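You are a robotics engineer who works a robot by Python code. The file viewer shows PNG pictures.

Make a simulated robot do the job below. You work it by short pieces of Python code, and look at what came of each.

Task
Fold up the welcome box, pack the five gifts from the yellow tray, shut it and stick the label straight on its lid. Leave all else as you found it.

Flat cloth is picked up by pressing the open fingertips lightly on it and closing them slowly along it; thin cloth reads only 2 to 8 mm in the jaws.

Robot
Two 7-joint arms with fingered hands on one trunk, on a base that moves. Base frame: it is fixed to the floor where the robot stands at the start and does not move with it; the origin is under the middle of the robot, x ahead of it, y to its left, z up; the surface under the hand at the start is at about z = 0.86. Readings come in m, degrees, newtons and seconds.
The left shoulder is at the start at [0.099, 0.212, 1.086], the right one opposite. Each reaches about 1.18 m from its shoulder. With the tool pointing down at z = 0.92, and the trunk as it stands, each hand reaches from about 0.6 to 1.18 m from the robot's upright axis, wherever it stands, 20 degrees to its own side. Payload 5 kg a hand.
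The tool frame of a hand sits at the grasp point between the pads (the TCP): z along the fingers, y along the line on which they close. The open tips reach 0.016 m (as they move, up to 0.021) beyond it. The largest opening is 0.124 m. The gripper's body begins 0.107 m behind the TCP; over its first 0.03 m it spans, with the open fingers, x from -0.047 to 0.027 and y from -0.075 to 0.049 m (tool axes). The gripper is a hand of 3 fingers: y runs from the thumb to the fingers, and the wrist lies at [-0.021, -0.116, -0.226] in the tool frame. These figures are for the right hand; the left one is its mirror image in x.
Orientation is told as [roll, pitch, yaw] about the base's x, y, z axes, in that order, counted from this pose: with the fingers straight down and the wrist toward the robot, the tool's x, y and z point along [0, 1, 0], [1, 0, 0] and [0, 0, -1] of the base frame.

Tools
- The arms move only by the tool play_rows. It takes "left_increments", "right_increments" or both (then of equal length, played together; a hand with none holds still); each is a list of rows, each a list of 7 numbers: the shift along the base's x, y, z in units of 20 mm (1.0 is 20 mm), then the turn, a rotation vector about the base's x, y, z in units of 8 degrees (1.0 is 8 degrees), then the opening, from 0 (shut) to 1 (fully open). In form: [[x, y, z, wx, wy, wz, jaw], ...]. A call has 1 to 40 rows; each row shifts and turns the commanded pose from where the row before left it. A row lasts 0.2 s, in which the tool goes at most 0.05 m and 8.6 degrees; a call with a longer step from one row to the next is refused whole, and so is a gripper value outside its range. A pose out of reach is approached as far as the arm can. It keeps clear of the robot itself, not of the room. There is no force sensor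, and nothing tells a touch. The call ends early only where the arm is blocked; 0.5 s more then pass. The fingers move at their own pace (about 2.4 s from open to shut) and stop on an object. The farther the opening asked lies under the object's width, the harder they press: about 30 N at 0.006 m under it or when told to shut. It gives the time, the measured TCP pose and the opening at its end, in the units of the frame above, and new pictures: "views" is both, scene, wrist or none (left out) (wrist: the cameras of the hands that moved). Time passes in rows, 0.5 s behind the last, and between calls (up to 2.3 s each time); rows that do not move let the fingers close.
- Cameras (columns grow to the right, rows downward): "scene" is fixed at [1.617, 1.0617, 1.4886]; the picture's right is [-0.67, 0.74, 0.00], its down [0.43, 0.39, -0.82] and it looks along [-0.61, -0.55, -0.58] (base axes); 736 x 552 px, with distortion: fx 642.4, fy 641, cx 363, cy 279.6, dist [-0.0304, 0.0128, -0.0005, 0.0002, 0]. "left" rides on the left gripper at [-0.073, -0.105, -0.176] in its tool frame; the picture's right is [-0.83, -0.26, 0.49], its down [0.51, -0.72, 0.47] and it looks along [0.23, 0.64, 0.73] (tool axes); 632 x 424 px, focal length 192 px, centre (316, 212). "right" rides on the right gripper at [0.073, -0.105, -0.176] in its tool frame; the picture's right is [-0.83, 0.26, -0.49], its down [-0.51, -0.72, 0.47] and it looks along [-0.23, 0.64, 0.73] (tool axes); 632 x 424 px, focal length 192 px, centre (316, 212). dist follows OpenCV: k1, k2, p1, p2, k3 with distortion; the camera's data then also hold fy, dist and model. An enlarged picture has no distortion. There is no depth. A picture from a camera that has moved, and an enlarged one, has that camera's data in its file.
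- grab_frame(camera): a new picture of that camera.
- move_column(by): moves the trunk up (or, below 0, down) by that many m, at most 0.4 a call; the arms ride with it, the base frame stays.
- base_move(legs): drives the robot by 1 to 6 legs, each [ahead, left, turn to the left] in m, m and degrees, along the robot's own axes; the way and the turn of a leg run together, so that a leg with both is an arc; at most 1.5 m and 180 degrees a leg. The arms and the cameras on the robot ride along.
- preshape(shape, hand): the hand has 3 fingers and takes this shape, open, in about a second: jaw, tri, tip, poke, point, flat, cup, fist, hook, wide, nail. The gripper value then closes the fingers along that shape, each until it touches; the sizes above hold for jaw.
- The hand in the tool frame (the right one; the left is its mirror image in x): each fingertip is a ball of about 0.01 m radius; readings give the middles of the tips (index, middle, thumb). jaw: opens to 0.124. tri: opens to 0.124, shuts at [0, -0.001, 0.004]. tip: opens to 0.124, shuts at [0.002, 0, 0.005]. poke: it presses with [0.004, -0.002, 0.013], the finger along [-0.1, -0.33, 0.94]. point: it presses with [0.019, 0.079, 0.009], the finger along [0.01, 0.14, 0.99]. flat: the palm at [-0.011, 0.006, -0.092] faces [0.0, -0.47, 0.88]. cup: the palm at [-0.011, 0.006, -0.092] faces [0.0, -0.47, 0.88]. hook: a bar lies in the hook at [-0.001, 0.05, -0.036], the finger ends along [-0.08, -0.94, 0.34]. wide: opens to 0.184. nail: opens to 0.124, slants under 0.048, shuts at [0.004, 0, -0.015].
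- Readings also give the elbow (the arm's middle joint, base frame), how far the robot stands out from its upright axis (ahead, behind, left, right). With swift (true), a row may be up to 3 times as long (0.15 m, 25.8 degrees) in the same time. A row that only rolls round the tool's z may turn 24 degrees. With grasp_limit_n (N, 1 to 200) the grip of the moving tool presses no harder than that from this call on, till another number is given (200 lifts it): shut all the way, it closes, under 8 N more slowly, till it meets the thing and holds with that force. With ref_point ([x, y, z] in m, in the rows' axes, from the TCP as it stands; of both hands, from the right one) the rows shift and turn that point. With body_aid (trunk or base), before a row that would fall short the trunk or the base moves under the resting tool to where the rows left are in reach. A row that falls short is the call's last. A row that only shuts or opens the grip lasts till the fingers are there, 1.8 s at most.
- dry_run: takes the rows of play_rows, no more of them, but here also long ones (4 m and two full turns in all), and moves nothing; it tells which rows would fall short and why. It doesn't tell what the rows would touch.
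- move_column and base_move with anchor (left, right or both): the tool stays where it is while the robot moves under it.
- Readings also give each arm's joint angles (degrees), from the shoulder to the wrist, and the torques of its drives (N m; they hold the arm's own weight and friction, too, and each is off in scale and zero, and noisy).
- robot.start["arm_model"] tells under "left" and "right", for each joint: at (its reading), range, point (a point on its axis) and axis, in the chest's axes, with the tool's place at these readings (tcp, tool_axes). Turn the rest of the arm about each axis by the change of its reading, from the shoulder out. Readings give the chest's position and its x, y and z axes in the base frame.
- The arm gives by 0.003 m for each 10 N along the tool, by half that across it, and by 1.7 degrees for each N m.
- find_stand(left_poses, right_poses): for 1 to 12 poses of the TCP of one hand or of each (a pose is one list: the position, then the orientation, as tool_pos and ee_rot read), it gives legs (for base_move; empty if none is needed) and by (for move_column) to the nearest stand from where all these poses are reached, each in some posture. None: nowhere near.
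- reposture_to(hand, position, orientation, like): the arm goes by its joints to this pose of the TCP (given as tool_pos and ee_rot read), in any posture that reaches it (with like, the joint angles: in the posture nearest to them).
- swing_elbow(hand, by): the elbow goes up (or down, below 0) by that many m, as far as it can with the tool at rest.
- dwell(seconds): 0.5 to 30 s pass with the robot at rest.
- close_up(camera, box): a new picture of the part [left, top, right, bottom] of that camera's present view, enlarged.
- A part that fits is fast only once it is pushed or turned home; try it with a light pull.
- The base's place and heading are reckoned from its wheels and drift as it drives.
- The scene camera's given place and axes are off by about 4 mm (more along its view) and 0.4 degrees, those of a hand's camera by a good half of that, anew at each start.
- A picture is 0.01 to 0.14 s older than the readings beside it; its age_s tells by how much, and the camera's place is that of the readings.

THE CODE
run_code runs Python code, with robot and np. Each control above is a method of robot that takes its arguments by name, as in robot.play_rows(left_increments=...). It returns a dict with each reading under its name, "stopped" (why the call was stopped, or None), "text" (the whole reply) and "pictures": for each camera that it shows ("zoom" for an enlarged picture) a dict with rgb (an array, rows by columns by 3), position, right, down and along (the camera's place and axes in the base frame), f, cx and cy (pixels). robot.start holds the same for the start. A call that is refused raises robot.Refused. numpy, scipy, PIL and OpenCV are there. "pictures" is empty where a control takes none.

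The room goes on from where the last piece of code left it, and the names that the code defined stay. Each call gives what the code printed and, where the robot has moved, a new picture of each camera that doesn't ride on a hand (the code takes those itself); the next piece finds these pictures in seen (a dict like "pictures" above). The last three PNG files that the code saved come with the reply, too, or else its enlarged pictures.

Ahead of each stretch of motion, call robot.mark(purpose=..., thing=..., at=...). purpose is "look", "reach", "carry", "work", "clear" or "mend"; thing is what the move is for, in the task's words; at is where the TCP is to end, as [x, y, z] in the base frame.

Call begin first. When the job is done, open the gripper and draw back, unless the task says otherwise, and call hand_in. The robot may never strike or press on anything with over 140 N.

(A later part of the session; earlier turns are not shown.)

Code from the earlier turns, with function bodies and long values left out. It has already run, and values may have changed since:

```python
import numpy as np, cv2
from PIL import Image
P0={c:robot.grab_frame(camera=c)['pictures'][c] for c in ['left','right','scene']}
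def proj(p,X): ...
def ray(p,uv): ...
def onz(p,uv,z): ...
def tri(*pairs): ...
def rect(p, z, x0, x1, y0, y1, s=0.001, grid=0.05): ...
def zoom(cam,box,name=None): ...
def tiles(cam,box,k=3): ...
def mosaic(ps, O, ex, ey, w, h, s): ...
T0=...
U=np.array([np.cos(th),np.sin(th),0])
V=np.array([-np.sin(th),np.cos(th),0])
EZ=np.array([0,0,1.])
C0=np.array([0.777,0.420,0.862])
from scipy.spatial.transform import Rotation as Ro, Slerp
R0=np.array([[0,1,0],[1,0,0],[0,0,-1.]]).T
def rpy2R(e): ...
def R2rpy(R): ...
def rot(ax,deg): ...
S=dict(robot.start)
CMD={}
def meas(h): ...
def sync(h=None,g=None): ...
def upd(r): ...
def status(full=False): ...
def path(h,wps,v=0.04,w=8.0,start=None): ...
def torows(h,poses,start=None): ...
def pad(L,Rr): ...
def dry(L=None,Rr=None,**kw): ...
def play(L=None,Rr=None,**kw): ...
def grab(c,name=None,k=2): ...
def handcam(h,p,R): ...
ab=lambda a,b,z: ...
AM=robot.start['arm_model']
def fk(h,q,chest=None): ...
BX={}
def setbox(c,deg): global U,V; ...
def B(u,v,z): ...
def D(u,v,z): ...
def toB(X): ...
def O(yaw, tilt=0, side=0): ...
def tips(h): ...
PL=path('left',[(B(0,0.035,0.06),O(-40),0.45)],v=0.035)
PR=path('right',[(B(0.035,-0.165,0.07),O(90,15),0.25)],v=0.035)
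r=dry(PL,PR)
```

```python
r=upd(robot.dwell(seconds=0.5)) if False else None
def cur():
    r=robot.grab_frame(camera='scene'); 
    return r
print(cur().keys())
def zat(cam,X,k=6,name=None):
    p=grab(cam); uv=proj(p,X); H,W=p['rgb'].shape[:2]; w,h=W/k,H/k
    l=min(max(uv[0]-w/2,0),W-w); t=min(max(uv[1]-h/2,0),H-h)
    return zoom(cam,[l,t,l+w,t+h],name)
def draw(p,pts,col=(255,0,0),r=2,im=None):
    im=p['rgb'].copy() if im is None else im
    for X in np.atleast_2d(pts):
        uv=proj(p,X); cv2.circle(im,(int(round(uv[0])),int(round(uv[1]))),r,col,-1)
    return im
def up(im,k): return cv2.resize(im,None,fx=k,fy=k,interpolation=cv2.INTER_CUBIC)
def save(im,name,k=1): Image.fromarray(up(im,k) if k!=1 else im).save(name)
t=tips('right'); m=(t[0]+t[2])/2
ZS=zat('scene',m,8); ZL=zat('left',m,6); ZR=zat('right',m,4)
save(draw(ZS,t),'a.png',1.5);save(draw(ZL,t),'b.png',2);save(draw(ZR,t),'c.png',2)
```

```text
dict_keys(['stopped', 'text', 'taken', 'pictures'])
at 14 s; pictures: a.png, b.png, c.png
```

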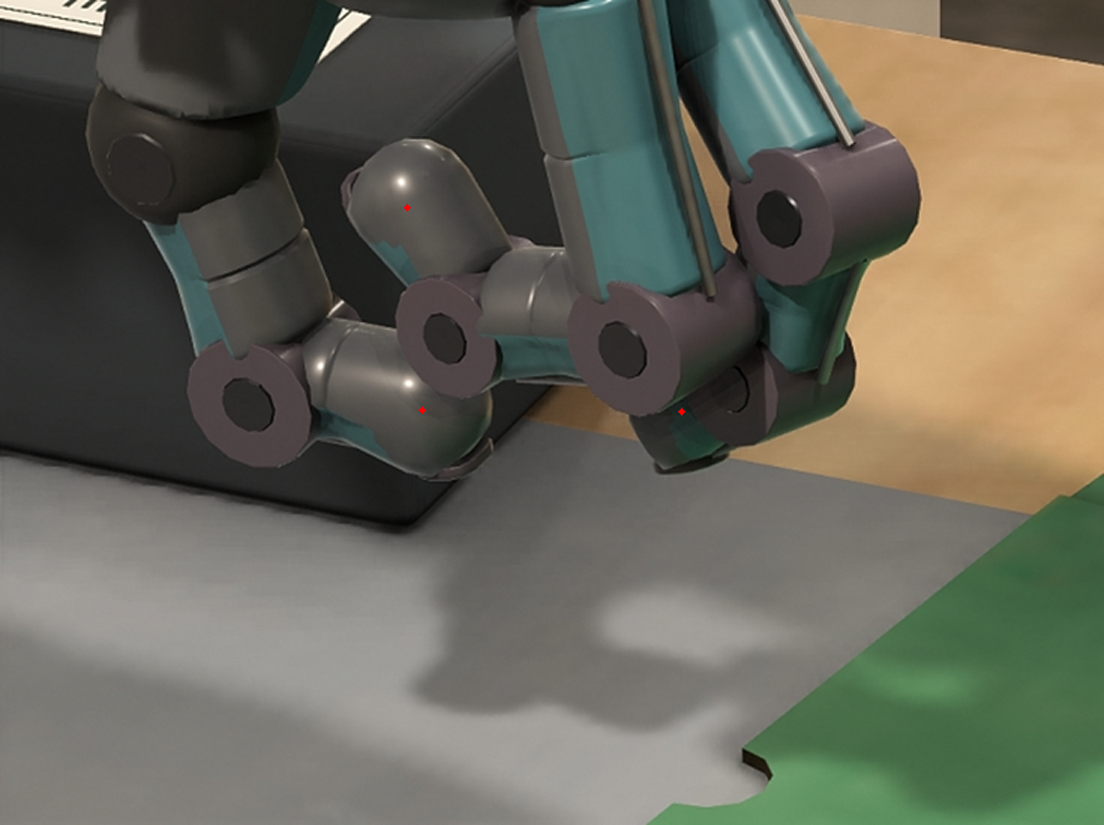

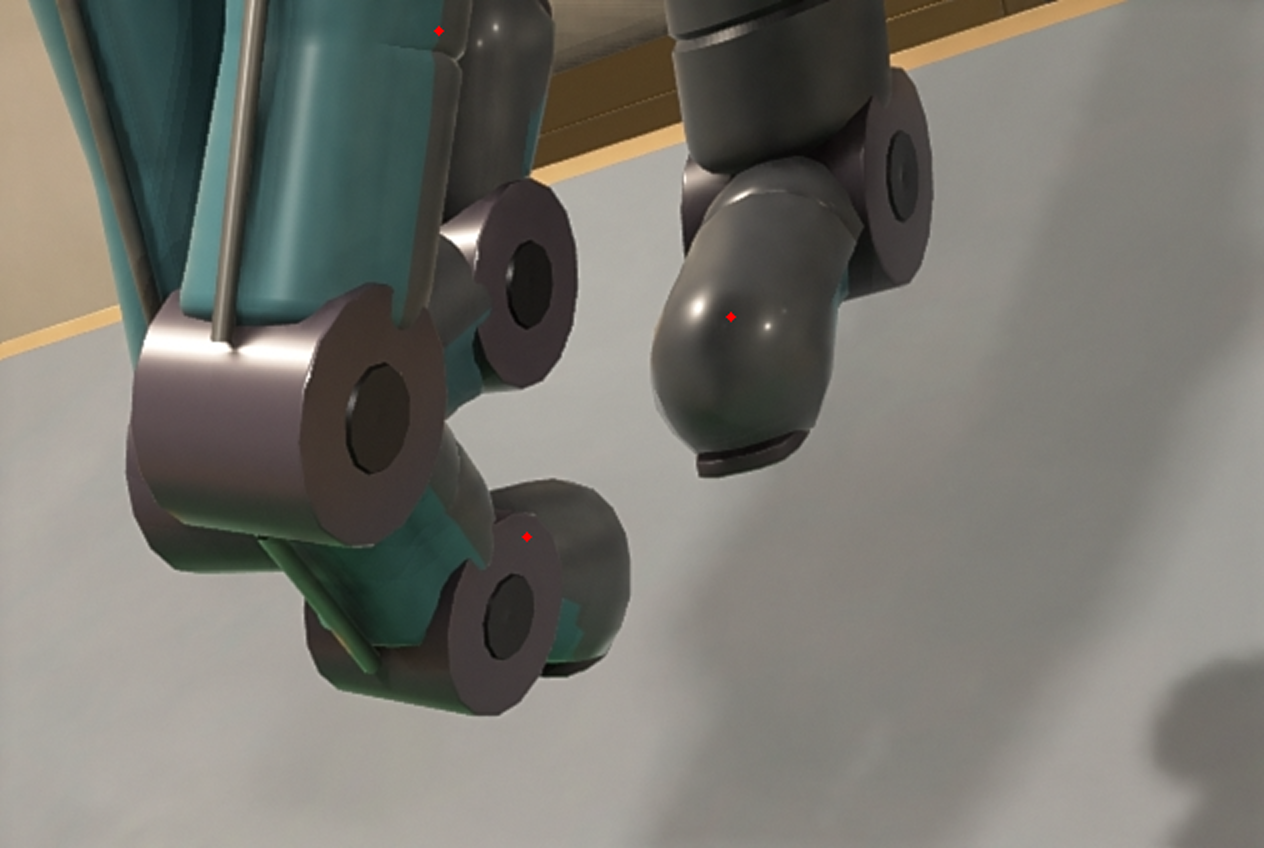

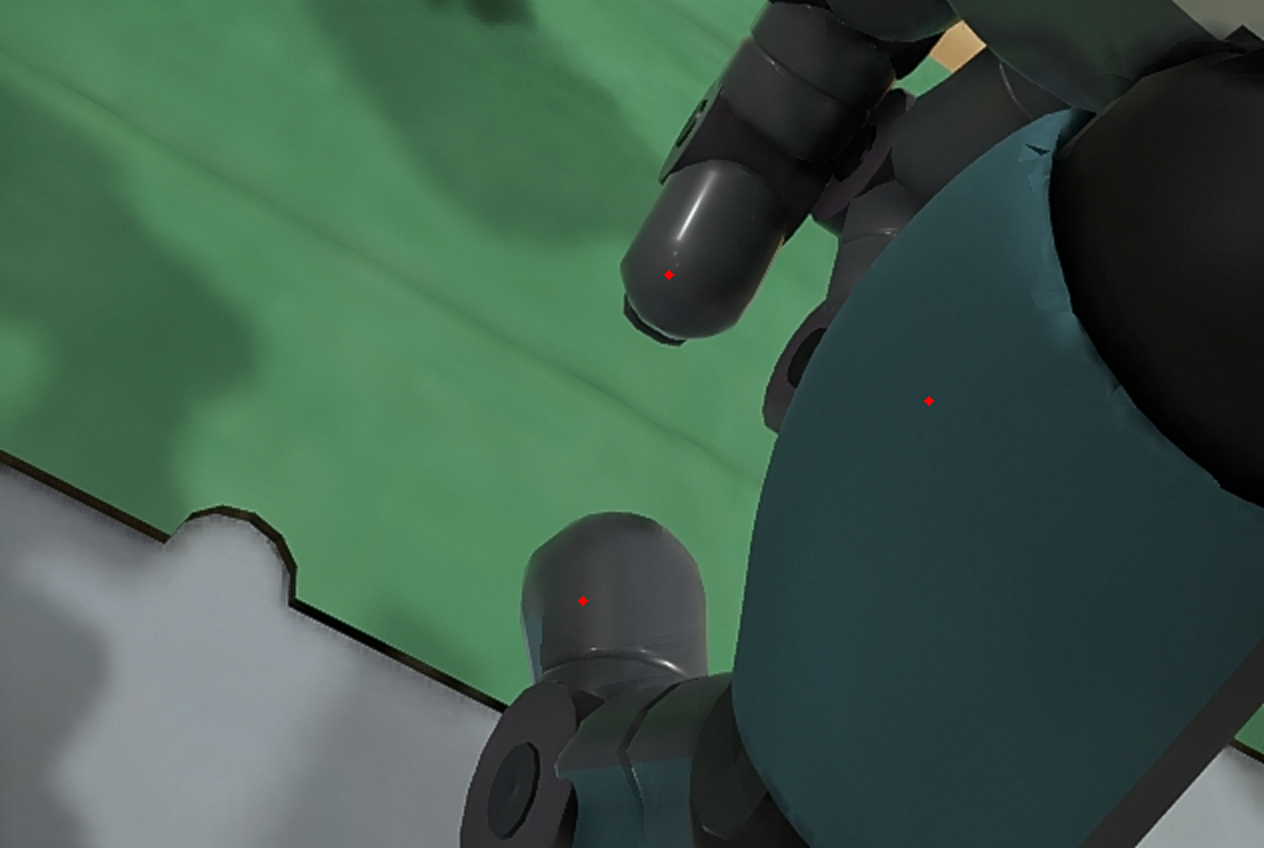

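```python
def live(h):
    p=grab(h); ref=P0[h]; p0=np.array(robot.start[h+'_tool_pos']); Rr=rpy2R(robot.start[h+'_ee_rot'])
    A=np.array([ref['right'],ref['down'],ref['along']]).T; Bm=np.array([p['right'],p['down'],p['along']]).T
    M=Ro.from_matrix(Bm@np.linalg.inv(A)).as_matrix()
    return p['position']-M@(ref['position']-p0),M@Rr
for h in ['left','right']:
    p,R=live(h); print(h,p,(p-CMD[h][0])*1000)
def bm(ps,z=0.003,u0=-0.32,u1=0.32,v0=-0.18,v1=0.40,s=0.0005,grid=0.05):
    im=mosaic(ps,B(u0,v1,z),U,-V,u1-u0,v1-v0,s)
    if grid:
        for gu in np.arange(np.ceil(u0/grid),u1/grid)*grid:
            cv2.putText(im,'%d'%round(gu*1000),(int((gu-u0)/s)-12,12),0,0.4,(255,0,0),1)
            for gv in np.arange(np.ceil(v0/grid),v1/grid)*grid:
                cv2.circle(im,(int(round((gu-u0)/s)),int(round((v1-gv)/s))),1,(255,0,0),-1)
        for gv in np.arange(np.ceil(v0/grid),v1/grid)*grid: cv2.putText(im,'%d'%round(gv*1000),(0,int((v1-gv)/s)+4),0,0.4,(255,0,0),1)
    return im
T1={'left':tiles('left',[180,140,632,424],3),'right':tiles('right',[85,90,420,320],4)}
for c in T1: save(bm(T1[c]),'m_'+c+'.png')
```

```text
left [0.7717 0.4603 0.9199] [ 2.2406  2.077  -0.1065]
right [0.8445 0.2682 0.928 ] [-0.4387 -1.5532 -1.98  ]
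at 14 s; pictures: m_left.png, m_right.png
```

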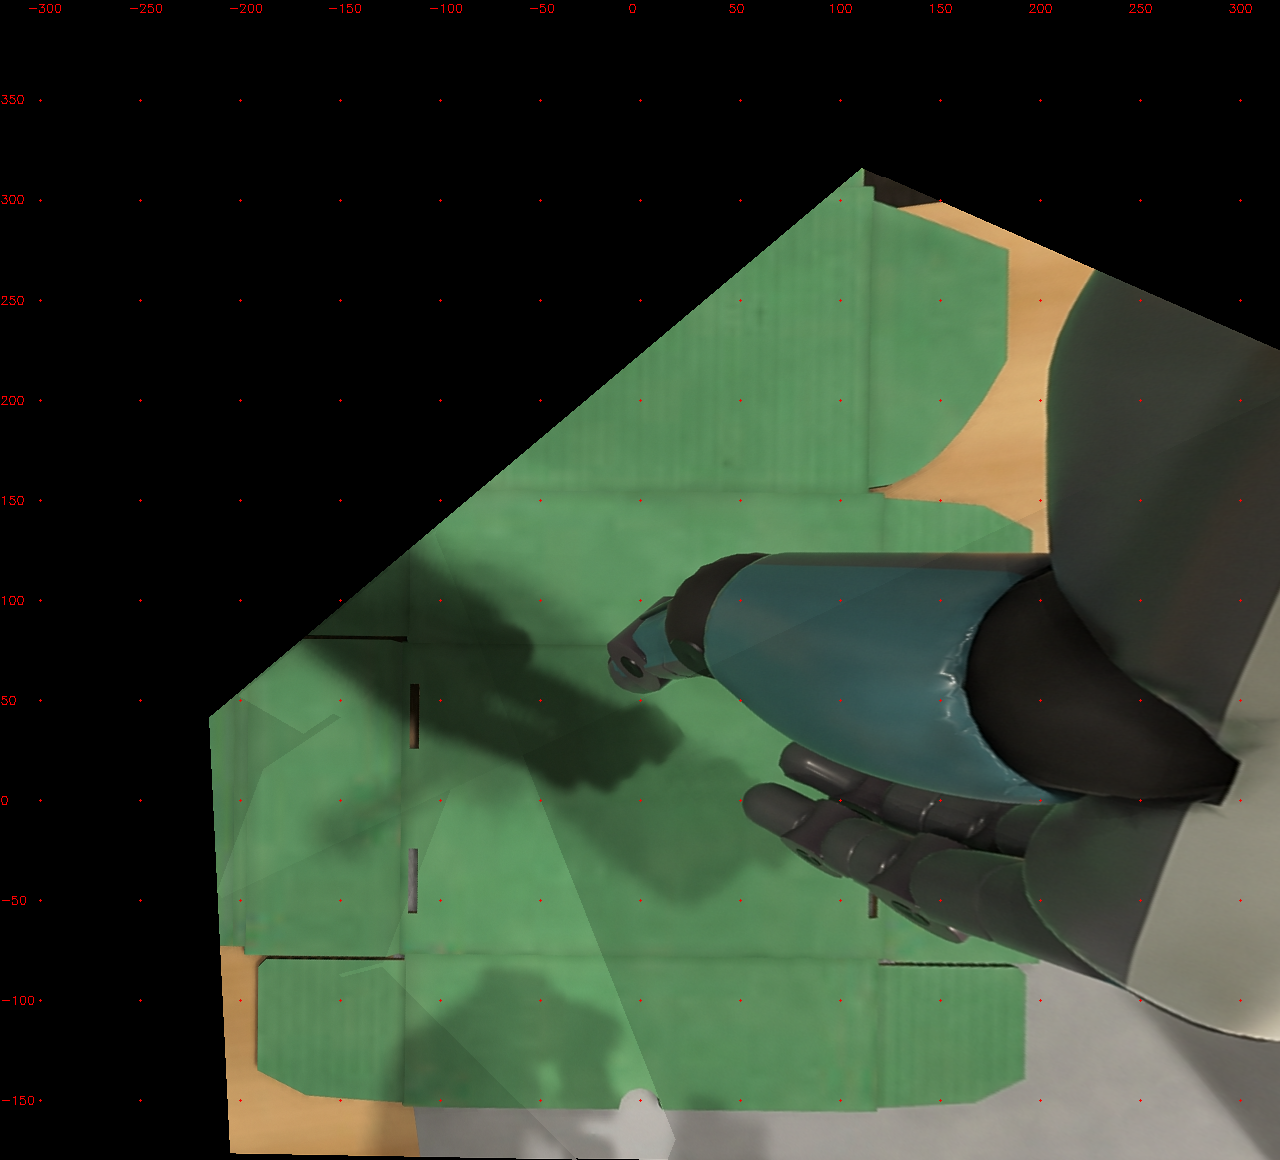

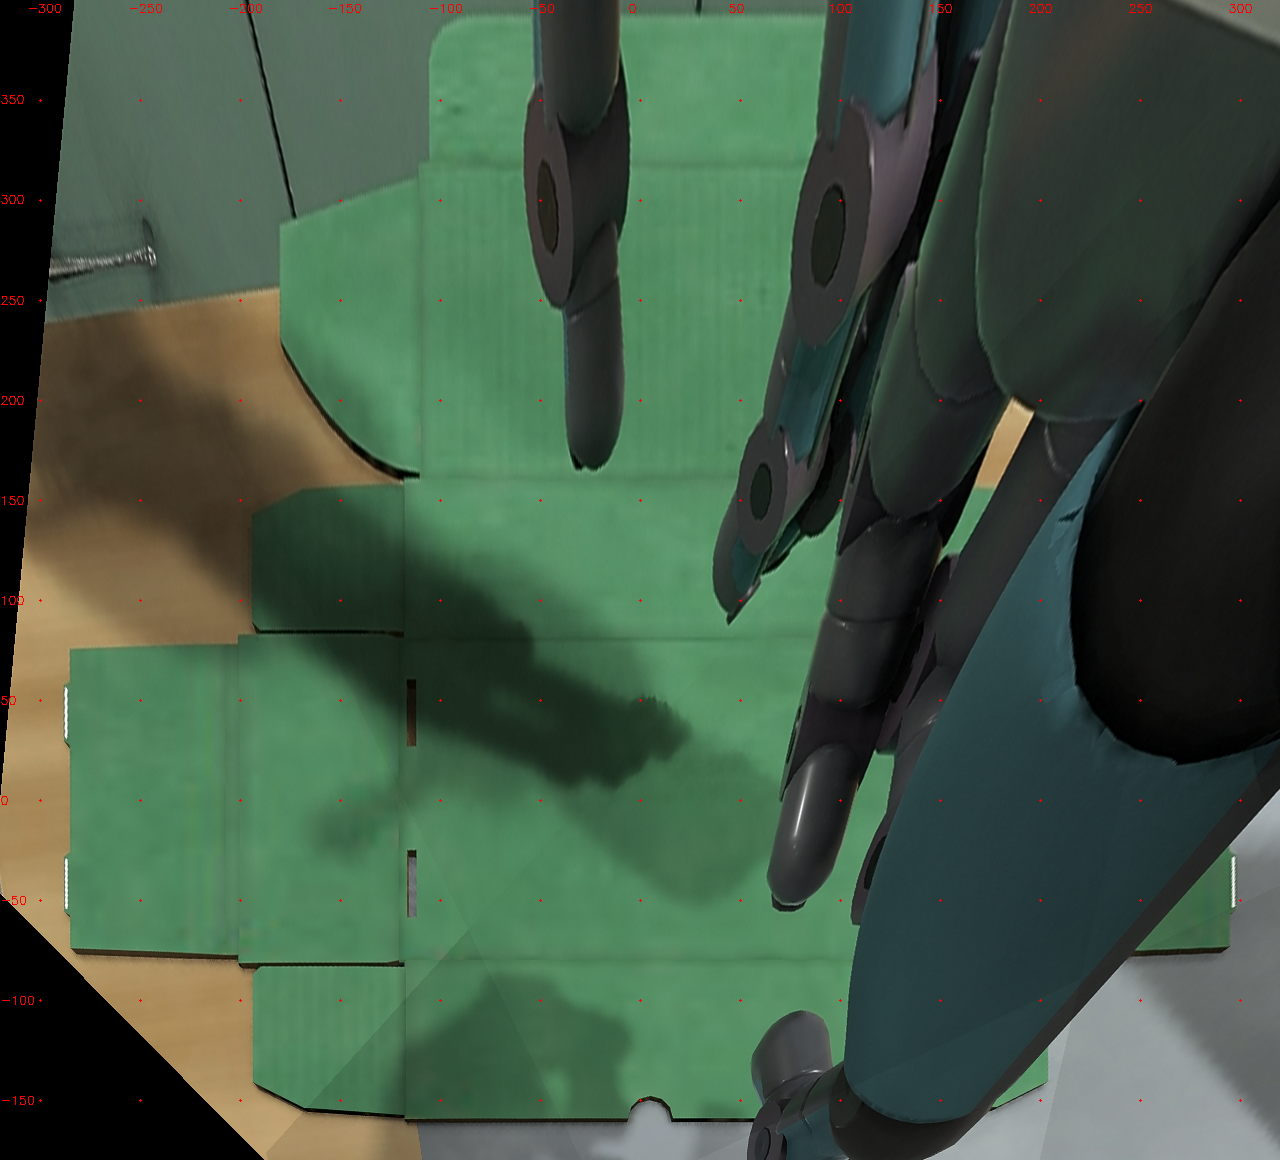

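```python
from scipy.optimize import least_squares
t0=np.radians(11.5); U0=np.array([np.cos(t0),np.sin(t0),0]); V0=np.array([-np.sin(t0),np.cos(t0),0])
m0=lambda px: C0-0.32*U0+0.40*V0+U0*px[0]*0.0005-V0*px[1]*0.0005
m1=lambda px: B(-0.32+px[0]*0.0005,0.40-px[1]*0.0005,0.003)
obs=[]
def add(cam,ep,p,mf,d):
    for k,px in d.items(): obs.append((cam,ep,p,k,mf(px)))
add('scene',0,T0['scene'][0],m0,dict(sNB=(406,720),sNF=(406,888),sFB=(873,715),sFF=(873,882),fNF=(402,1117),fFF=(884,1110),iNB=(72,661),iNF=(72,954),iFB=(1207,647),iFF=(1208,940),lNB=(413,181),lFB=(862,175),oNB=(237,646),oNF=(238,967),oFB=(1044,635),oFF=(1045,957),dNB=(276,245),dFB=(999,236)))
add('left',0,T0['left'][0],m0,dict(sNB=(402,707),sNF=(402,873),sFB=(866,707),sFF=(866,873),fNF=(394,1098),fFF=(871,1099),iNB=(70,645),iNF=(70,935),iFB=(1198,645),iFF=(1198,935),oNB=(233,631),oNF=(233,948),oFB=(1034,630),oFF=(1034,948),dNB=(275,234)))
add('right',0,T0['right'][0],m0,dict(sNF=(410,873),sFB=(880,698),sFF=(882,868),fNF=(405,1106),fFF=(891,1100),iFB=(1218,631),iFF=(1221,928),oNF=(238,953),oFB=(1051,619),oFF=(1054,944)))
add('left',1,T1['left'][0],m1,dict(sNB=(414,716),sNF=(413,881),fNF=(404,1105),fFF=(877,1111),oNF=(245,953),lFB=(874,187),dFB=(1008,250)))
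add('right',1,T1['right'][0],m1,dict(sNB=(411,712),sNF=(412,883),fNF=(405,1119),iNB=(70,649),iNF=(71,948),iFF=(1229,946),oNB=(239,635),oNF=(239,963),lNB=(420,162),dNB=(280,225)))
keys='sfilod'; d0=np.array([[116.5,42],[120,155],[284,73],[112,310],[201,80],[181,279]])/1000
def corr(p,x):
    A=np.array([p['right'],p['down'],p['along']]).T
    q=dict(p); A2=A@Ro.from_rotvec(x[3:6]).as_matrix()
    q['position']=p['position']+A@x[:3]; q['right'],q['down'],q['along']=A2.T; return q
ci={'scene':0,'left':6,'right':12}
pR,RR=live('right'); tipsR=np.array([pR+RR@np.array(t) for t in S['right_fingertips']])
tobs=[('scene',ZS,2,(425/1.5,408/1.5)),('scene',ZS,1,(410/1.5,203/1.5)),('left',ZL,2,(742/2,352/2)),('right',ZR,2,(612/2,598/2)),('right',ZR,0,(686/2,274/2))]
def boxpt(x,ep,loc):
    c=np.array([x[18+4*ep-ep],x[19+4*ep-ep],x[24]]); t=x[20+3*ep]
    return c+np.array([np.cos(t),np.sin(t),0])*loc[0]+np.array([-np.sin(t),np.cos(t),0])*loc[1]
def res(x):
    r=[]; dm=x[25:37].reshape(6,2)
    for cam,ep,p,k,X in obs:
        d=dm[keys.index(k[0])]*[1 if k[1]=='F' else -1,1 if k[2]=='B' else -1]
        Y=boxpt(x,ep,d); q=corr(p,x[ci[cam]:ci[cam]+6])
        A=np.array([p['right'],p['down'],p['along']]); dl=A@(X-p['position']); dw=np.array([q['right'],q['down'],q['along']]).T@dl
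        Xc=q['position']+dw*(Y[2]-q['position'][2])/dw[2]
        r+=list((Xc-Y)[:2]/0.0006)
    for cam,p,i,uv in tobs:
        X=tipsR[i]
        if cam=='scene':
            dt=x[20]-x[23]; X=np.r_[x[18:20],0]+rot(EZ,np.degrees(dt))@(X-np.r_[x[21:23],0])
        q=corr(p,x[ci[cam]:ci[cam]+6]); dist=np.linalg.norm(X-q['position'])
        r+=list((proj(q,X)-uv)/p['f']*dist/0.001)
    r+=list(x[0:3]/[0.004,0.004,0.007])+list(x[3:6]/np.radians(0.4))
    for o in (6,12): r+=list(x[o:o+3]/0.0025)+list(x[o+3:o+6]/np.radians(0.25))
    r+=[(x[24]-0.863)/0.005]
    return np.array(r)
x0=np.r_[np.zeros(18),0.777,0.424,np.radians(11.9),0.777,0.424,np.radians(11.9),0.863,d0.ravel()]
sol=least_squares(res,x0,x_scale=0.001); x=sol.x
print(np.sqrt(np.mean(sol.fun**2)))
for c in ci: print(c,x[ci[c]:ci[c]+3]*1000,np.degrees(x[ci[c]+3:ci[c]+6]))
print('box0',x[18:20],np.degrees(x[20]),'box1',x[21:23],np.degrees(x[23]),'ztop',x[24]); print(x[25:].reshape(6,2)*1000)
cov=np.linalg.inv(sol.jac.T@sol.jac); print(np.sqrt(np.diag(cov))[18:25]*1000)
```

```text
0.571945952784947
scene [-3.5474 -6.6448 -0.0021] [-0.2124  0.2738  0.0415]
left [-1.3508 -5.9577 -2.0959] [-0.1907  0.0224 -0.3022]
right [-1.8818 -0.4402  3.116 ] [-0.1608  0.115   0.2119]
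box0 [0.7772 0.4225] 11.870739656987308 box1 [0.7811 0.4205] 11.61010606760754 ztop 0.8655205536645081
[[116.0615  41.665 ]
 [119.3989 155.4953]
 [282.3355  72.8655]
 [111.9358 310.1654]
 [200.4615  79.8084]
 [179.8989 279.138 ]]
[0.3271 0.4709 1.6775 0.4319 0.6213 1.8044 0.5242]
at 14 s; pictures: none, as the robot has not moved
```

```python
CAL={c:x[ci[c]:ci[c]+6].copy() for c in ci}
DR=dict(R=rot(EZ,np.degrees(x[23]-x[20])),a=np.r_[x[18:20],0],b=np.r_[x[21:23],0])
def fix(cam,p):
    q=corr(p,CAL[cam])
    if cam=='scene':
        q['position']=DR['b']+DR['R']@(q['position']-DR['a'])
        for k in('right','down','along'): q[k]=DR['R']@q[k]
    return q
def rawgrab(c): return robot.grab_frame(camera=c)['pictures'][c]
def grab(c,name=None,k=2):
    p=fix(c,rawgrab(c))
    if name: save(p['rgb'],name,k)
    return p
def zoom(cam,box,name=None):
    p=fix(cam,robot.close_up(camera=cam,box=[int(round(b)) for b in box])['pictures']['zoom'])
    if name: save(p['rgb'],name)
    return p
def live(h):
    p=rawgrab(h); ref=P0[h]; p0=np.array(robot.start[h+'_tool_pos']); Rr=rpy2R(robot.start[h+'_ee_rot'])
    A=np.array([ref['right'],ref['down'],ref['along']]).T; Bm=np.array([p['right'],p['down'],p['along']]).T
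    M=Ro.from_matrix(Bm@np.linalg.inv(A)).as_matrix()
    return p['position']-M@(ref['position']-p0),M@Rr
setbox([0.7811,0.4205,0.8625],11.6)
def at(X,R,off): return np.asarray(X)-R@np.asarray(off)
Rr=O(90,3); th_off=np.array([0.003,-0.0315,-0.0166])
PL=path('left',[(B(0,0.032,0.022),O(-40),0.45),(B(0,0.032,0.0145),None,None,2)],v=0.02)
PR=path('right',[(at(B(0.035,-0.174,0.018),Rr,th_off),Rr,0.34,4)],v=0.02)
robot.mark(purpose='reach',thing='the box floor and its front wall',at=list(PR[-1][0]))
play(PL,PR); status(True)
print(toB(tips('left')),toB(tips('right')))
t=tips('right')
zat('scene',t[2]+V*0.02,8,'a.png'); zat('left',t[2]+V*0.02,6,'b.png')
```

```text
t 15.5 stopped None
left [0.7763 0.4527 0.8791] [  0.   -0.2 -28.7] w 0.0551 err mm [1.6 0.9 2.1] deg [-0.1 -0.2 -0.3]
   q [70.1, 22.1, -40.5, 91.1, 52.7, -75.7, -11.0] elb [0.2768, 0.6264, 0.9596]
   tips [[-0.0076, 0.0361, 0.0047], [0.0155, 0.0374, 0.0038], [-0.0004, -0.0395, 0.0027]] tq [40.89, 5.89, 15.48, 13.74, 0.61, 0.89, -0.15]
right [0.8492 0.2904 0.8662] [ -0.1  -3.2 101.6] w 0.0428 err mm [2.4 1.  0.6] deg [ 0.2 -0.1 -0. ]
   q [87.6, 43.6, -68.0, 81.4, 100.6, -61.3, -51.5] elb [0.6323, -0.1865, 1.0999]
   tips [[0.0037, 0.0301, -0.0157], [-0.0133, -0.0043, -0.0569], [0.0036, -0.032, -0.017]] tq [25.75, 11.77, 21.51, 5.17, 0.79, -0.06, -0.08]
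[[ 0.0244  0.0034  0.012 ]
 [ 0.0403  0.0201  0.0129]
 [-0.0286  0.0577  0.0138]] [[ 0.0368 -0.112   0.021 ]
 [ 0.0537 -0.1486  0.0603]
 [ 0.0369 -0.174   0.0189]]
at 15 s; pictures: scene, a.png, b.png
```

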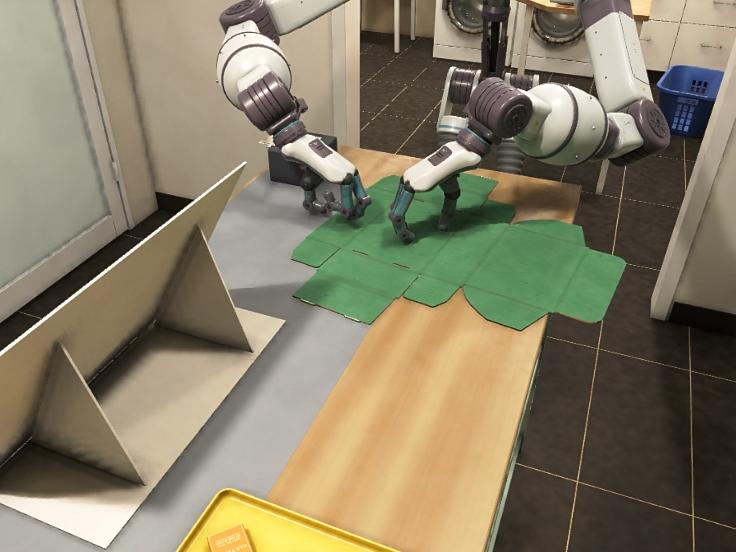

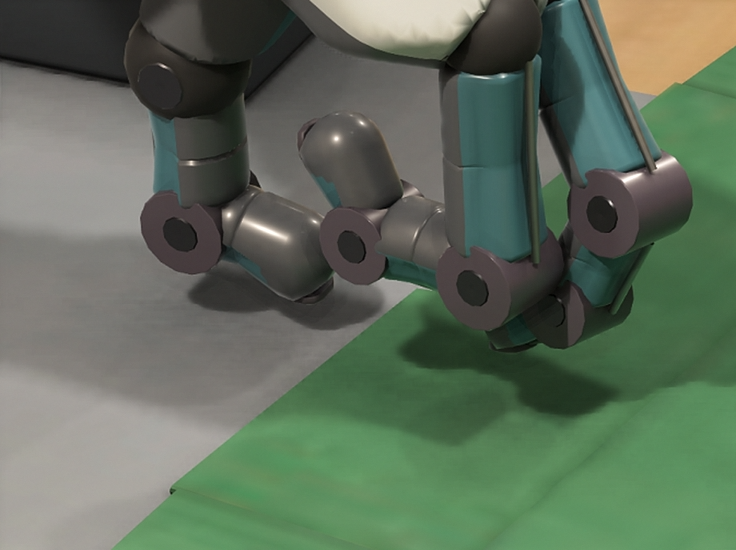

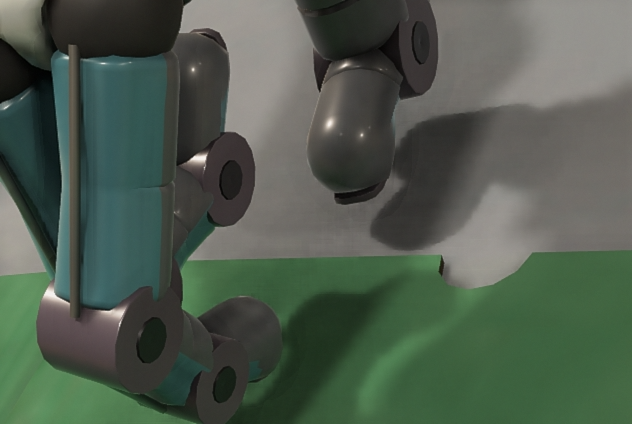

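```python
th_off=np.array([0.0036,-0.032,-0.017]); Rr=O(90,4.5)
PL=path('left',[(B(0,0.032,0.013),None,None)])
PR=path('right',[(at(B(0.035,-0.174,0.0085),Rr,th_off),Rr,0.34,2),(at(B(0.035,-0.159,0.0085),Rr,th_off),Rr,0.34,4)],v=0.02)
robot.mark(purpose='work',thing='the front wall of the box',at=list(PR[-1][0]))
play(PL,PR); status(True)
print(toB(tips('left')),toB(tips('right')))
t=tips('right')
zat('scene',t[2]+V*0.02,8,'a.png'); zat('left',t[2]+V*0.02,6,'b.png');zat('right',t[2]+V*0.01-U*0.01,6,'c.png')
```

```text
t 17.2 stopped None
left [0.7762 0.4526 0.879 ] [  0.   -0.2 -28.5] w 0.0574 err mm [1.5 0.8 3.5] deg [-0.1 -0.2 -0.1]
   q [70.0, 22.2, -40.4, 91.1, 52.7, -75.4, -11.1] elb [0.2753, 0.6249, 0.9597]
   tips [[-0.0074, 0.0384, 0.0049], [0.0155, 0.0374, 0.0038], [0.0, -0.04, 0.0027]] tq [38.53, 5.12, 13.93, 12.91, 0.62, 0.48, -0.19]
right [0.8454 0.3054 0.8568] [ -0.1  -4.3 101.5] w 0.0426 err mm [1.2 0.3 0.2] deg [-0.2 -0.1 -0.1]
   q [86.6, 42.3, -67.5, 80.8, 100.4, -60.2, -51.8] elb [0.6314, -0.1763, 1.095]
   tips [[0.0032, 0.031, -0.0143], [-0.0133, -0.0043, -0.0569], [0.0035, -0.0323, -0.0155]] tq [24.18, 6.3, 18.96, 6.77, 1.16, 0.13, 0.02]
[[ 0.0263  0.002   0.0117]
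 [ 0.0403  0.0202  0.0128]
 [-0.0289  0.0582  0.0137]] [[ 0.0367 -0.0958  0.0109]
 [ 0.053  -0.1343  0.0507]
 [ 0.0363 -0.159   0.0073]]
at 17 s; pictures: scene, a.png, b.png, c.png
```

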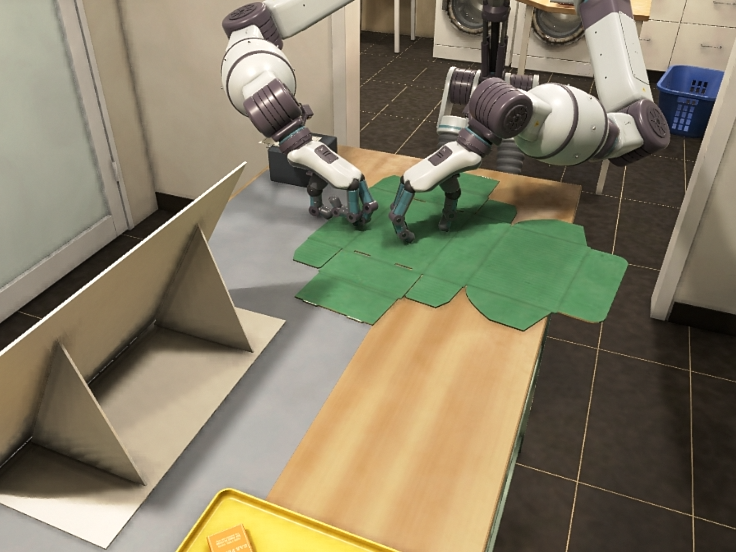

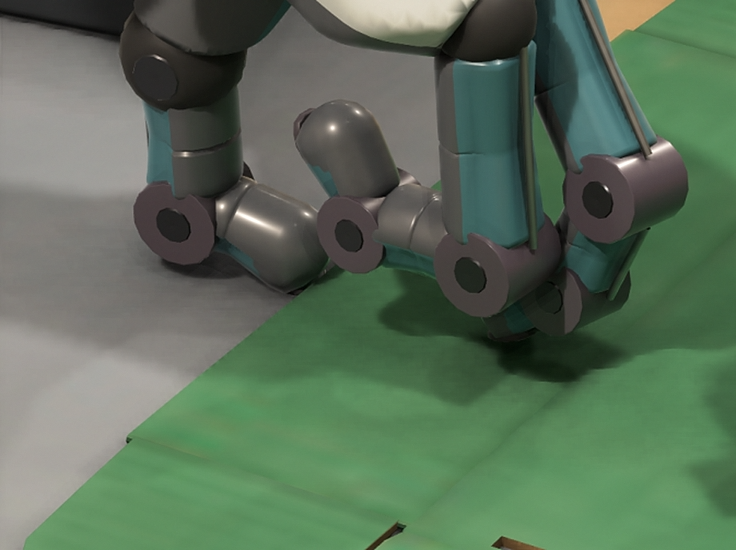

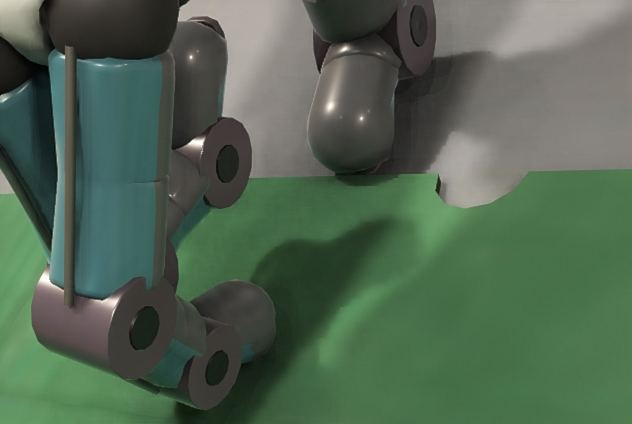

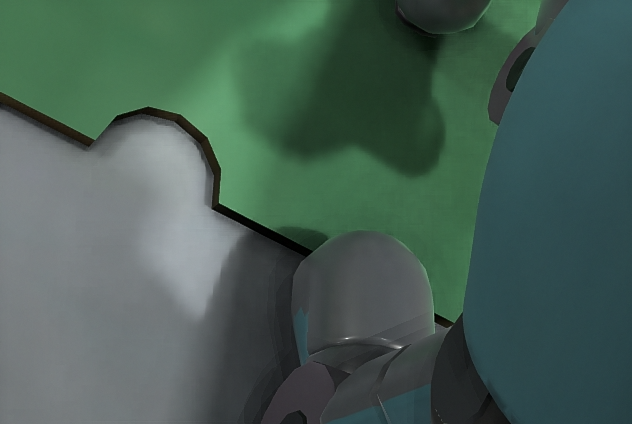

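```python
def jac(h,q,X):
    m=AM[h]; T=np.eye(4); cp,cR=np.array(S['chest position']),np.array(S['chest axes']).T; J=[]
    for i in range(7):
        p=np.array(m['point'][i]); a=cR@T[:3,:3]@np.array(m['axis'][i]); pw=cp+cR@(T[:3,:3]@p+T[:3,3])
        J.append(np.cross(a,X-pw))
        Ri=rot(m['axis'][i],q[i]-m['at'][i]); Ti=np.eye(4); Ti[:3,:3]=Ri; Ti[:3,3]=p-Ri@p; T=T@Ti
    return np.array(J)
def force(h,tq0,X=None):
    X=meas(h)[0] if X is None else X
    J=jac(h,S[h+'_joint angles'],X); dt=np.array(S[h+'_joint torques'])-tq0; w=1/np.array([2,2,1.5,1.5,0.2,0.2,0.1])
    F=-np.linalg.lstsq(J*w[:,None],dt*w,rcond=None)[0]
    return np.round([F@U,F@V,F[2]],1)
print('on right',force('right',[25.75, 11.77, 21.51, 5.17, 0.79, -0.06, -0.08],t[2]))
print('on left',force('left',[44.42, 5.12, 17.02, 14.08, 0.66, 1.05, -0.1]))
def tiles(cam,box,k=3):
    W,H=(736,552) if cam=='scene' else (632,424)
    w,h=W/k,H/k; out=[]
    nx=max(1,int(np.ceil((box[2]-box[0]-10)/(w-10)))); ny=max(1,int(np.ceil((box[3]-box[1]-10)/(h-10))))
    for i in range(nx):
        for j in range(ny):
            l=min(box[0]+i*(w-10),W-w); t=min(box[1]+j*(h-10),H-h)
            out.append(zoom(cam,[l,t,l+w,t+h]))
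    return out
save(bm(tiles('scene',[280,150,640,340],4)),'a.png')
```

```text
on right [ 1.2 -4.5  4.2]
on left [-0.2  1.4  6.9]
at 17 s; pictures: a.png
```

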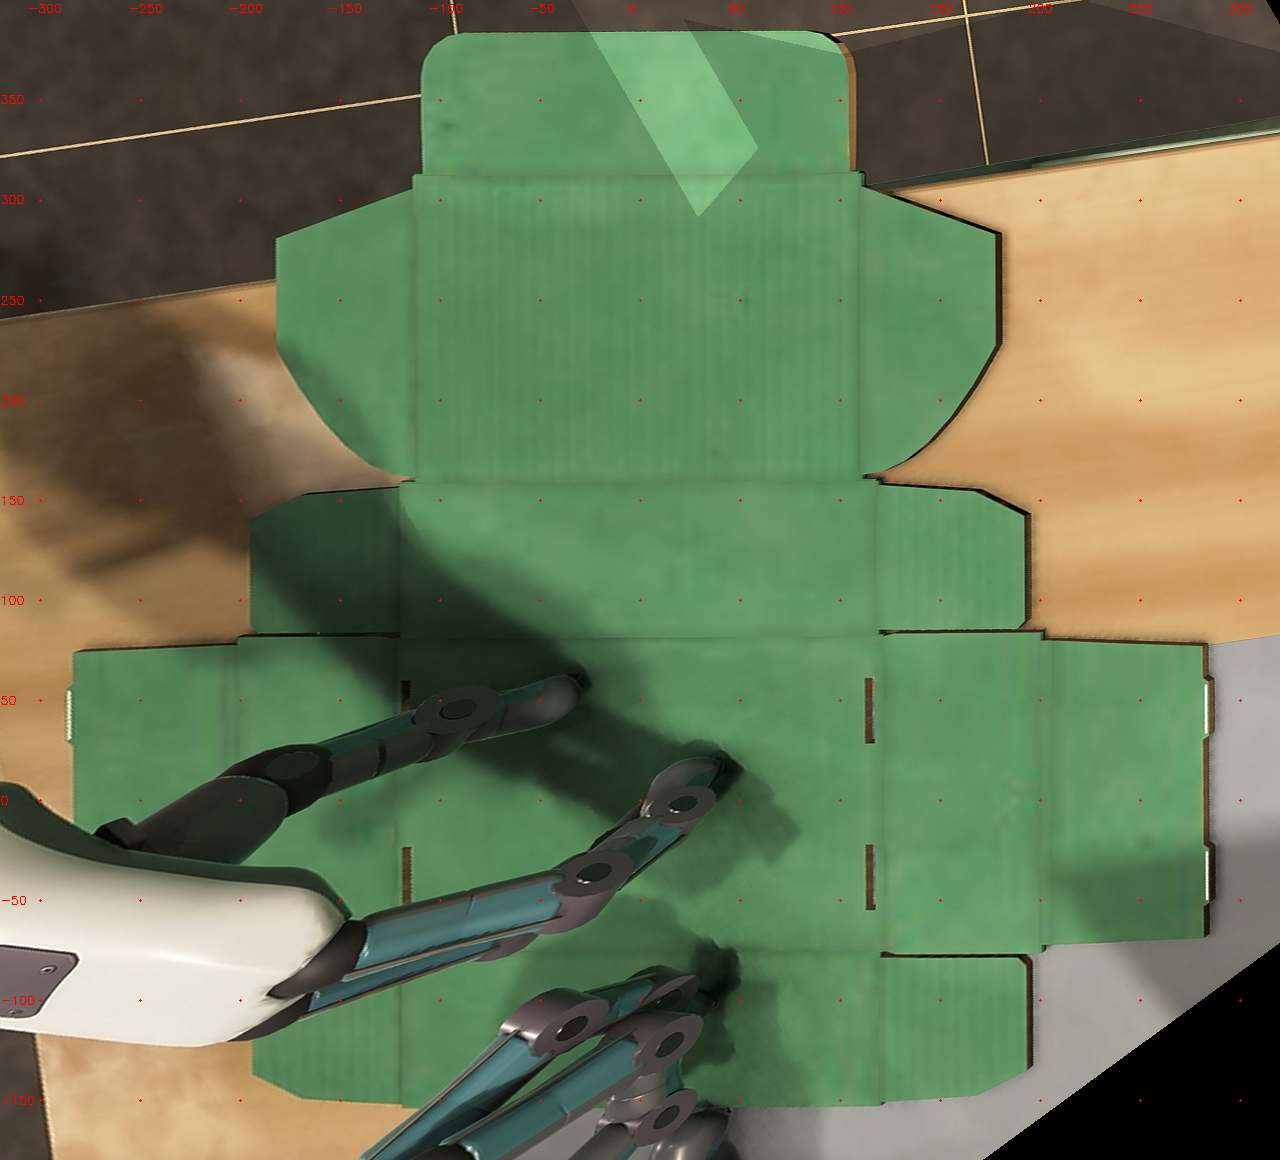

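```python
setbox(B(-0.001,0.003,-0.002),11.8)
def arc(h,hp,ax,deg,frac=1.0,ref=None,n=None,extra=np.zeros(3),start=None,g=None):
    """turn point ref (world) about hinge hp/ax by deg; the hand turns by frac*deg about ref"""
    p,R,g0=start if start is not None else CMD[h]; ref=p if ref is None else ref; off=R.T@(ref-p)
    n=n or int(np.ceil(abs(deg)/7.5)); out=[]
    for i in range(1,n+1):
        t=i/n; X=hp+rot(ax,deg*t)@(ref-hp+extra*t); Rn=rot(ax,deg*t*frac)@R
        out.append([X-Rn@off,Rn,g0 if g is None else g0+(g-g0)*t])
    return out
edge=B(0.037,-0.156,0.001)
PR=arc('right',B(0,-0.0795,0.003),-U,16,0.5,edge,n=5,extra=V*0.0012)
robot.mark(purpose='work',thing='the front wall of the box',at=list(PR[-1][0]))
play(None,PR); status(True)
print(toB(tips('right')))
t=tips('right')
zat('scene',t[2]+V*0.02,6,'a.png'); zat('left',t[2]+V*0.02,4,'b.png');zat('right',t[2]+V*0.01-U*0.01,4,'c.png')
```

```text
t 19.5 stopped None
left [0.776  0.453  0.8792] [  0.1   0.  -28.6] w 0.0567 err mm [1.3 1.2 3.7] deg [ 0.1 -0.  -0.2]
   q [70.2, 22.1, -40.5, 91.2, 52.7, -75.8, -11.0] elb [0.2781, 0.6288, 0.961]
   tips [[-0.0096, 0.0381, 0.0045], [0.0155, 0.0374, 0.0038], [-0.0002, -0.0389, 0.003]] tq [38.23, 4.8, 13.22, 12.51, 0.56, 0.35, -0.18]
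right [0.8424 0.3087 0.8714] [  0.    3.5 101.5] w 0.0422 err mm [-1.3  1.1 -2.3] deg [-0.   0.  -0.1]
   q [91.8, 41.0, -71.9, 81.7, 95.3, -64.3, -44.8] elb [0.6456, -0.1632, 1.1186]
   tips [[0.0032, 0.031, -0.0143], [-0.0133, -0.0043, -0.0569], [0.0026, -0.0324, -0.016]] tq [26.25, 10.18, 21.24, 3.4, 0.53, -0.09, -0.02]
[[ 0.0351 -0.0931  0.0233]
 [ 0.0514 -0.1259  0.068 ]
 [ 0.0354 -0.1563  0.0288]]
at 19 s; pictures: scene, a.png, b.png, c.png
```

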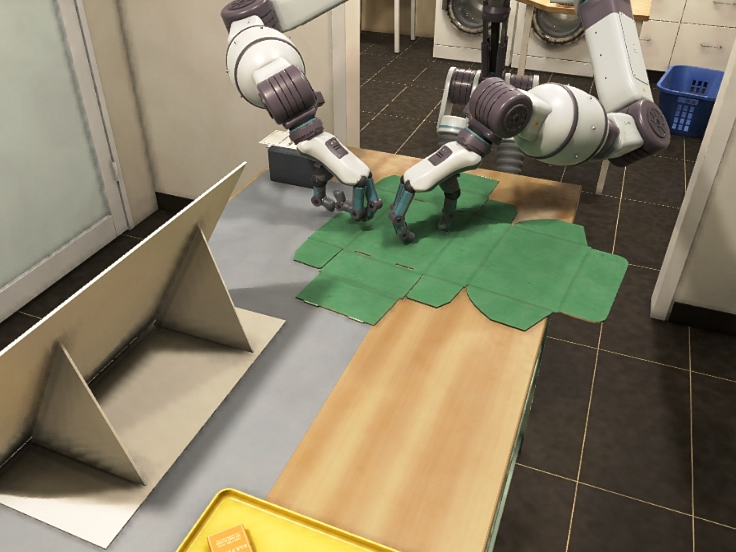

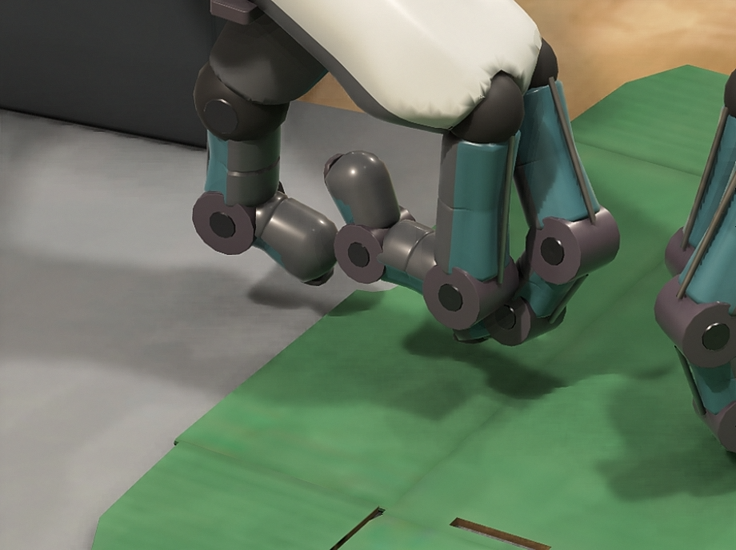

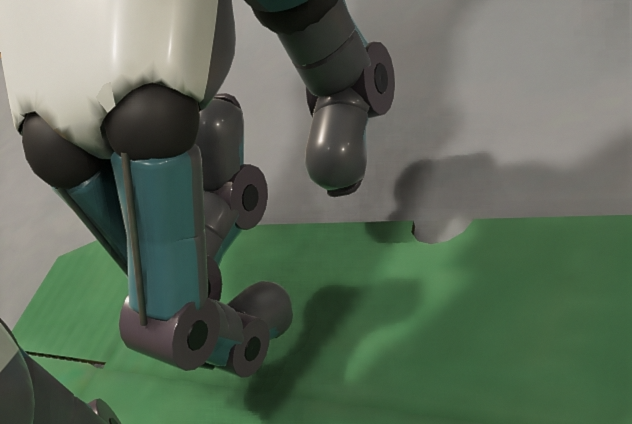

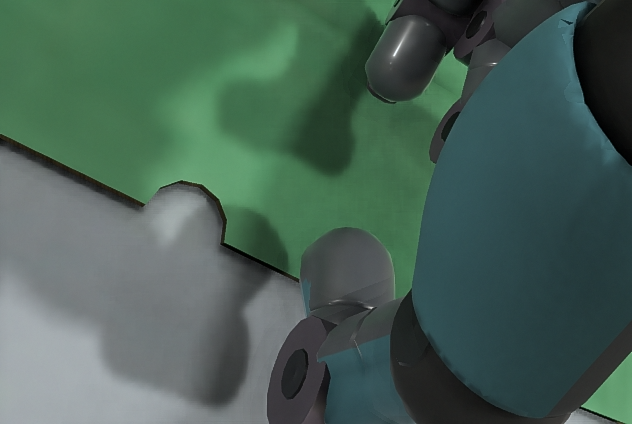

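```python
t=tips('left')
zat('scene',t.mean(0)+EZ*0.03,6,'a.png')
zoom('scene',[360,30,700,285],'b.png')
zoom('scene',[190,0,490,225],'c.png')
```

```text
at 19 s; pictures: a.png, b.png, c.png
```

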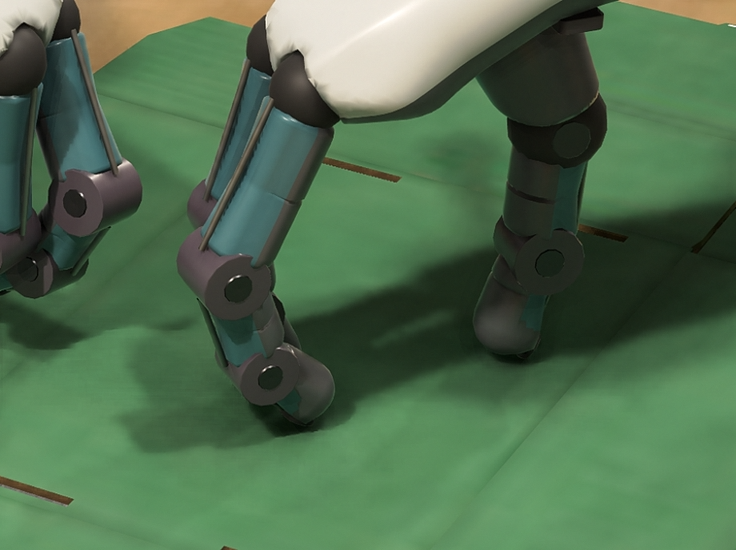

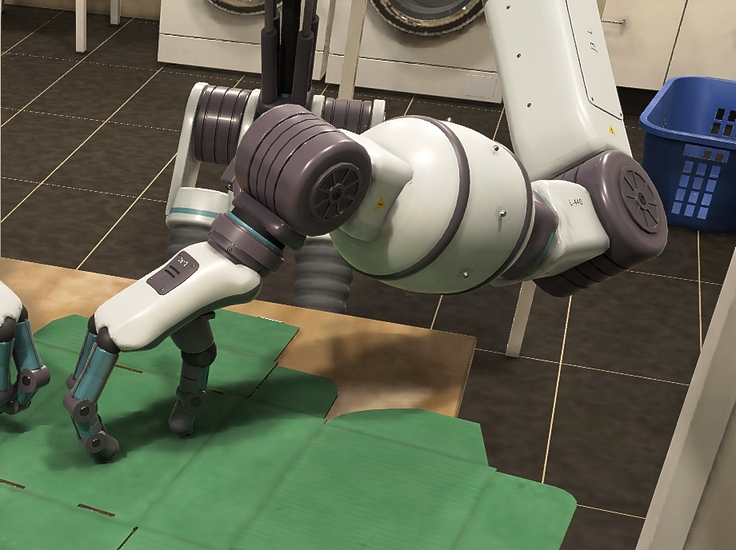

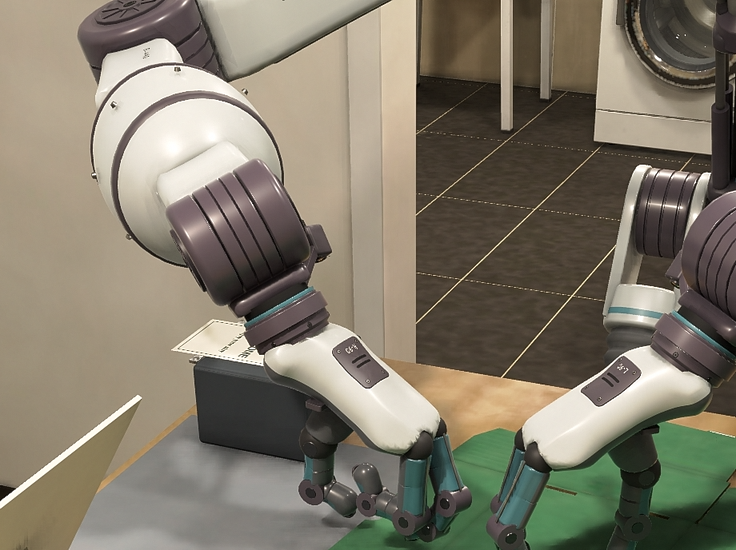

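```python
pz=zat('scene',t.mean(0)+EZ*0.03,6)
def ontool(p,uv,h,xv):
    P,R=live(h); o,d=ray(p,uv); o=R.T@(o-P); d=R.T@d
    return o+d*(xv-o[0])/d[0]
for n,uv,xv in [('MCP',(303,90),0.017),('PIP',(238,288),0.028),('DIP',(270,377),0.026),('tip',(305,392),0.0155),('tb',(540,60),0.0),('tM',(572,140),0.012),('tIP',(549,262),0.011),('tt',(508,322),0)]:
    print(n,ontool(pz,uv,'left',xv))
# box model
HW,HD=0.1215,0.0787
def panels(a):
    """a: dict of fold angles; returns name->polygon (box frame)"""
    g=lambda k:a.get(k,0.); out={}
    def child(T,o,ax,deg):
        Ri=rot(ax,deg); o=np.array(o,float); Ti=np.eye(4); Ti[:3,:3]=Ri; Ti[:3,3]=o-Ri@o; return T@Ti
    def put(n,T,pts): out[n]=np.array([T[:3,:3]@np.array([p[0],p[1],ZT])+T[:3,3] for p in pts])
    ZT=0.003; I=np.eye(4)
    put('base',I,[(-HW,-HD),(HW,-HD),(HW,HD),(-HW,HD)])
    for n,s,H in(('F',-1,0.0768),('B',1,0.0785)):
        T=child(I,(0,s*HD,ZT),(s,0,0),g(n)); w=0.1194
        put(n,T,[(-w,s*HD),(w,s*HD),(w,s*(HD+H)),(-w,s*(HD+H))])
        for m,e in(('n',-1),('f',1)):
            Te=child(T,(e*w,0,ZT),(0,-e,0),g('e'+n+m))
            put('e'+n+m,Te,[(e*w,s*(HD+.002)),(e*(w+.073),s*(HD+.002)),(e*(w+.073),s*(HD+.059)),(e*(w+.049),s*(HD+.071)),(e*w,s*(HD+.075))])
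        if n=='B':
            v0=HD+H; TL=child(T,(0,v0,ZT),(1,0,0),g('L')); v1=v0+0.153
            put('L',TL,[(-.112,v0),(.112,v0),(.112,v1),(-.112,v1)])
            put('T',child(TL,(0,v1,ZT),(1,0,0),g('T')),[(-.107,v1),(.107,v1),(.107,v1+.055),(.102,v1+.067),(.09,v1+.072),(-.09,v1+.072),(-.102,v1+.067),(-.107,v1+.055)])
            for m,e in(('n',-1),('f',1)):
                put('d'+m,child(TL,(e*.112,0,ZT),(0,-e,0),g('d'+m)),[(e*(.112+p),v0+q) for p,q in[(0,.002),(.02,.008),(.04,.027),(.068,.066),(.068,.122),(0,.146)]])
    for m,e in(('n',-1),('f',1)):
        T=child(I,(e*HW,0,ZT),(0,-e,0),g('S'+m)); put('S'+m,T,[(e*HW,-.0798),(e*.2005,-.0798),(e*.2005,.0798),(e*HW,.0798)])
        T=child(T,(e*.2005,0,ZT),(0,-e,0),g('R'+m)); put('R'+m,T,[(e*.2005,-.076),(e*.2085,-.076),(e*.2085,.076),(e*.2005,.076)])
        T=child(T,(e*.2085,0,ZT),(0,-e,0),g('I'+m)); put('I'+m,T,[(e*.2085,-.076),(e*.2823,-.073),(e*.2823,.073),(e*.2085,.076)])
    return out
ANG={}
def overlay(p,a=None,k=1,names=None,col=(255,0,0)):
    im=up(p['rgb'],k) if k!=1 else p['rgb'].copy()
    for n,P in panels(ANG if a is None else a).items():
        if names and n not in names: continue
        W=np.array([B(*q) for q in P]); uv=(proj(p,W)+0.5)*k-0.5
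        if np.abs(uv).max()<6000: cv2.polylines(im,[np.round(uv*16).astype(np.int32)],True,col,1,cv2.LINE_AA,4)
    return im
save(overlay(zoom('scene',[280,110,640,380]),k=2),'a.png')
```

```text
MCP [ 0.017   0.045  -0.1035]
PIP [ 0.028   0.0677 -0.0478]
DIP [ 0.026   0.0551 -0.0135]
tip [0.0155 0.0384 0.0012]
tb [-0.     -0.0406 -0.0909]
tM [ 0.012  -0.0475 -0.0687]
tIP [ 0.011  -0.0441 -0.0265]
tt [ 0.     -0.0377 -0.0002]
at 19 s; pictures: a.png
```

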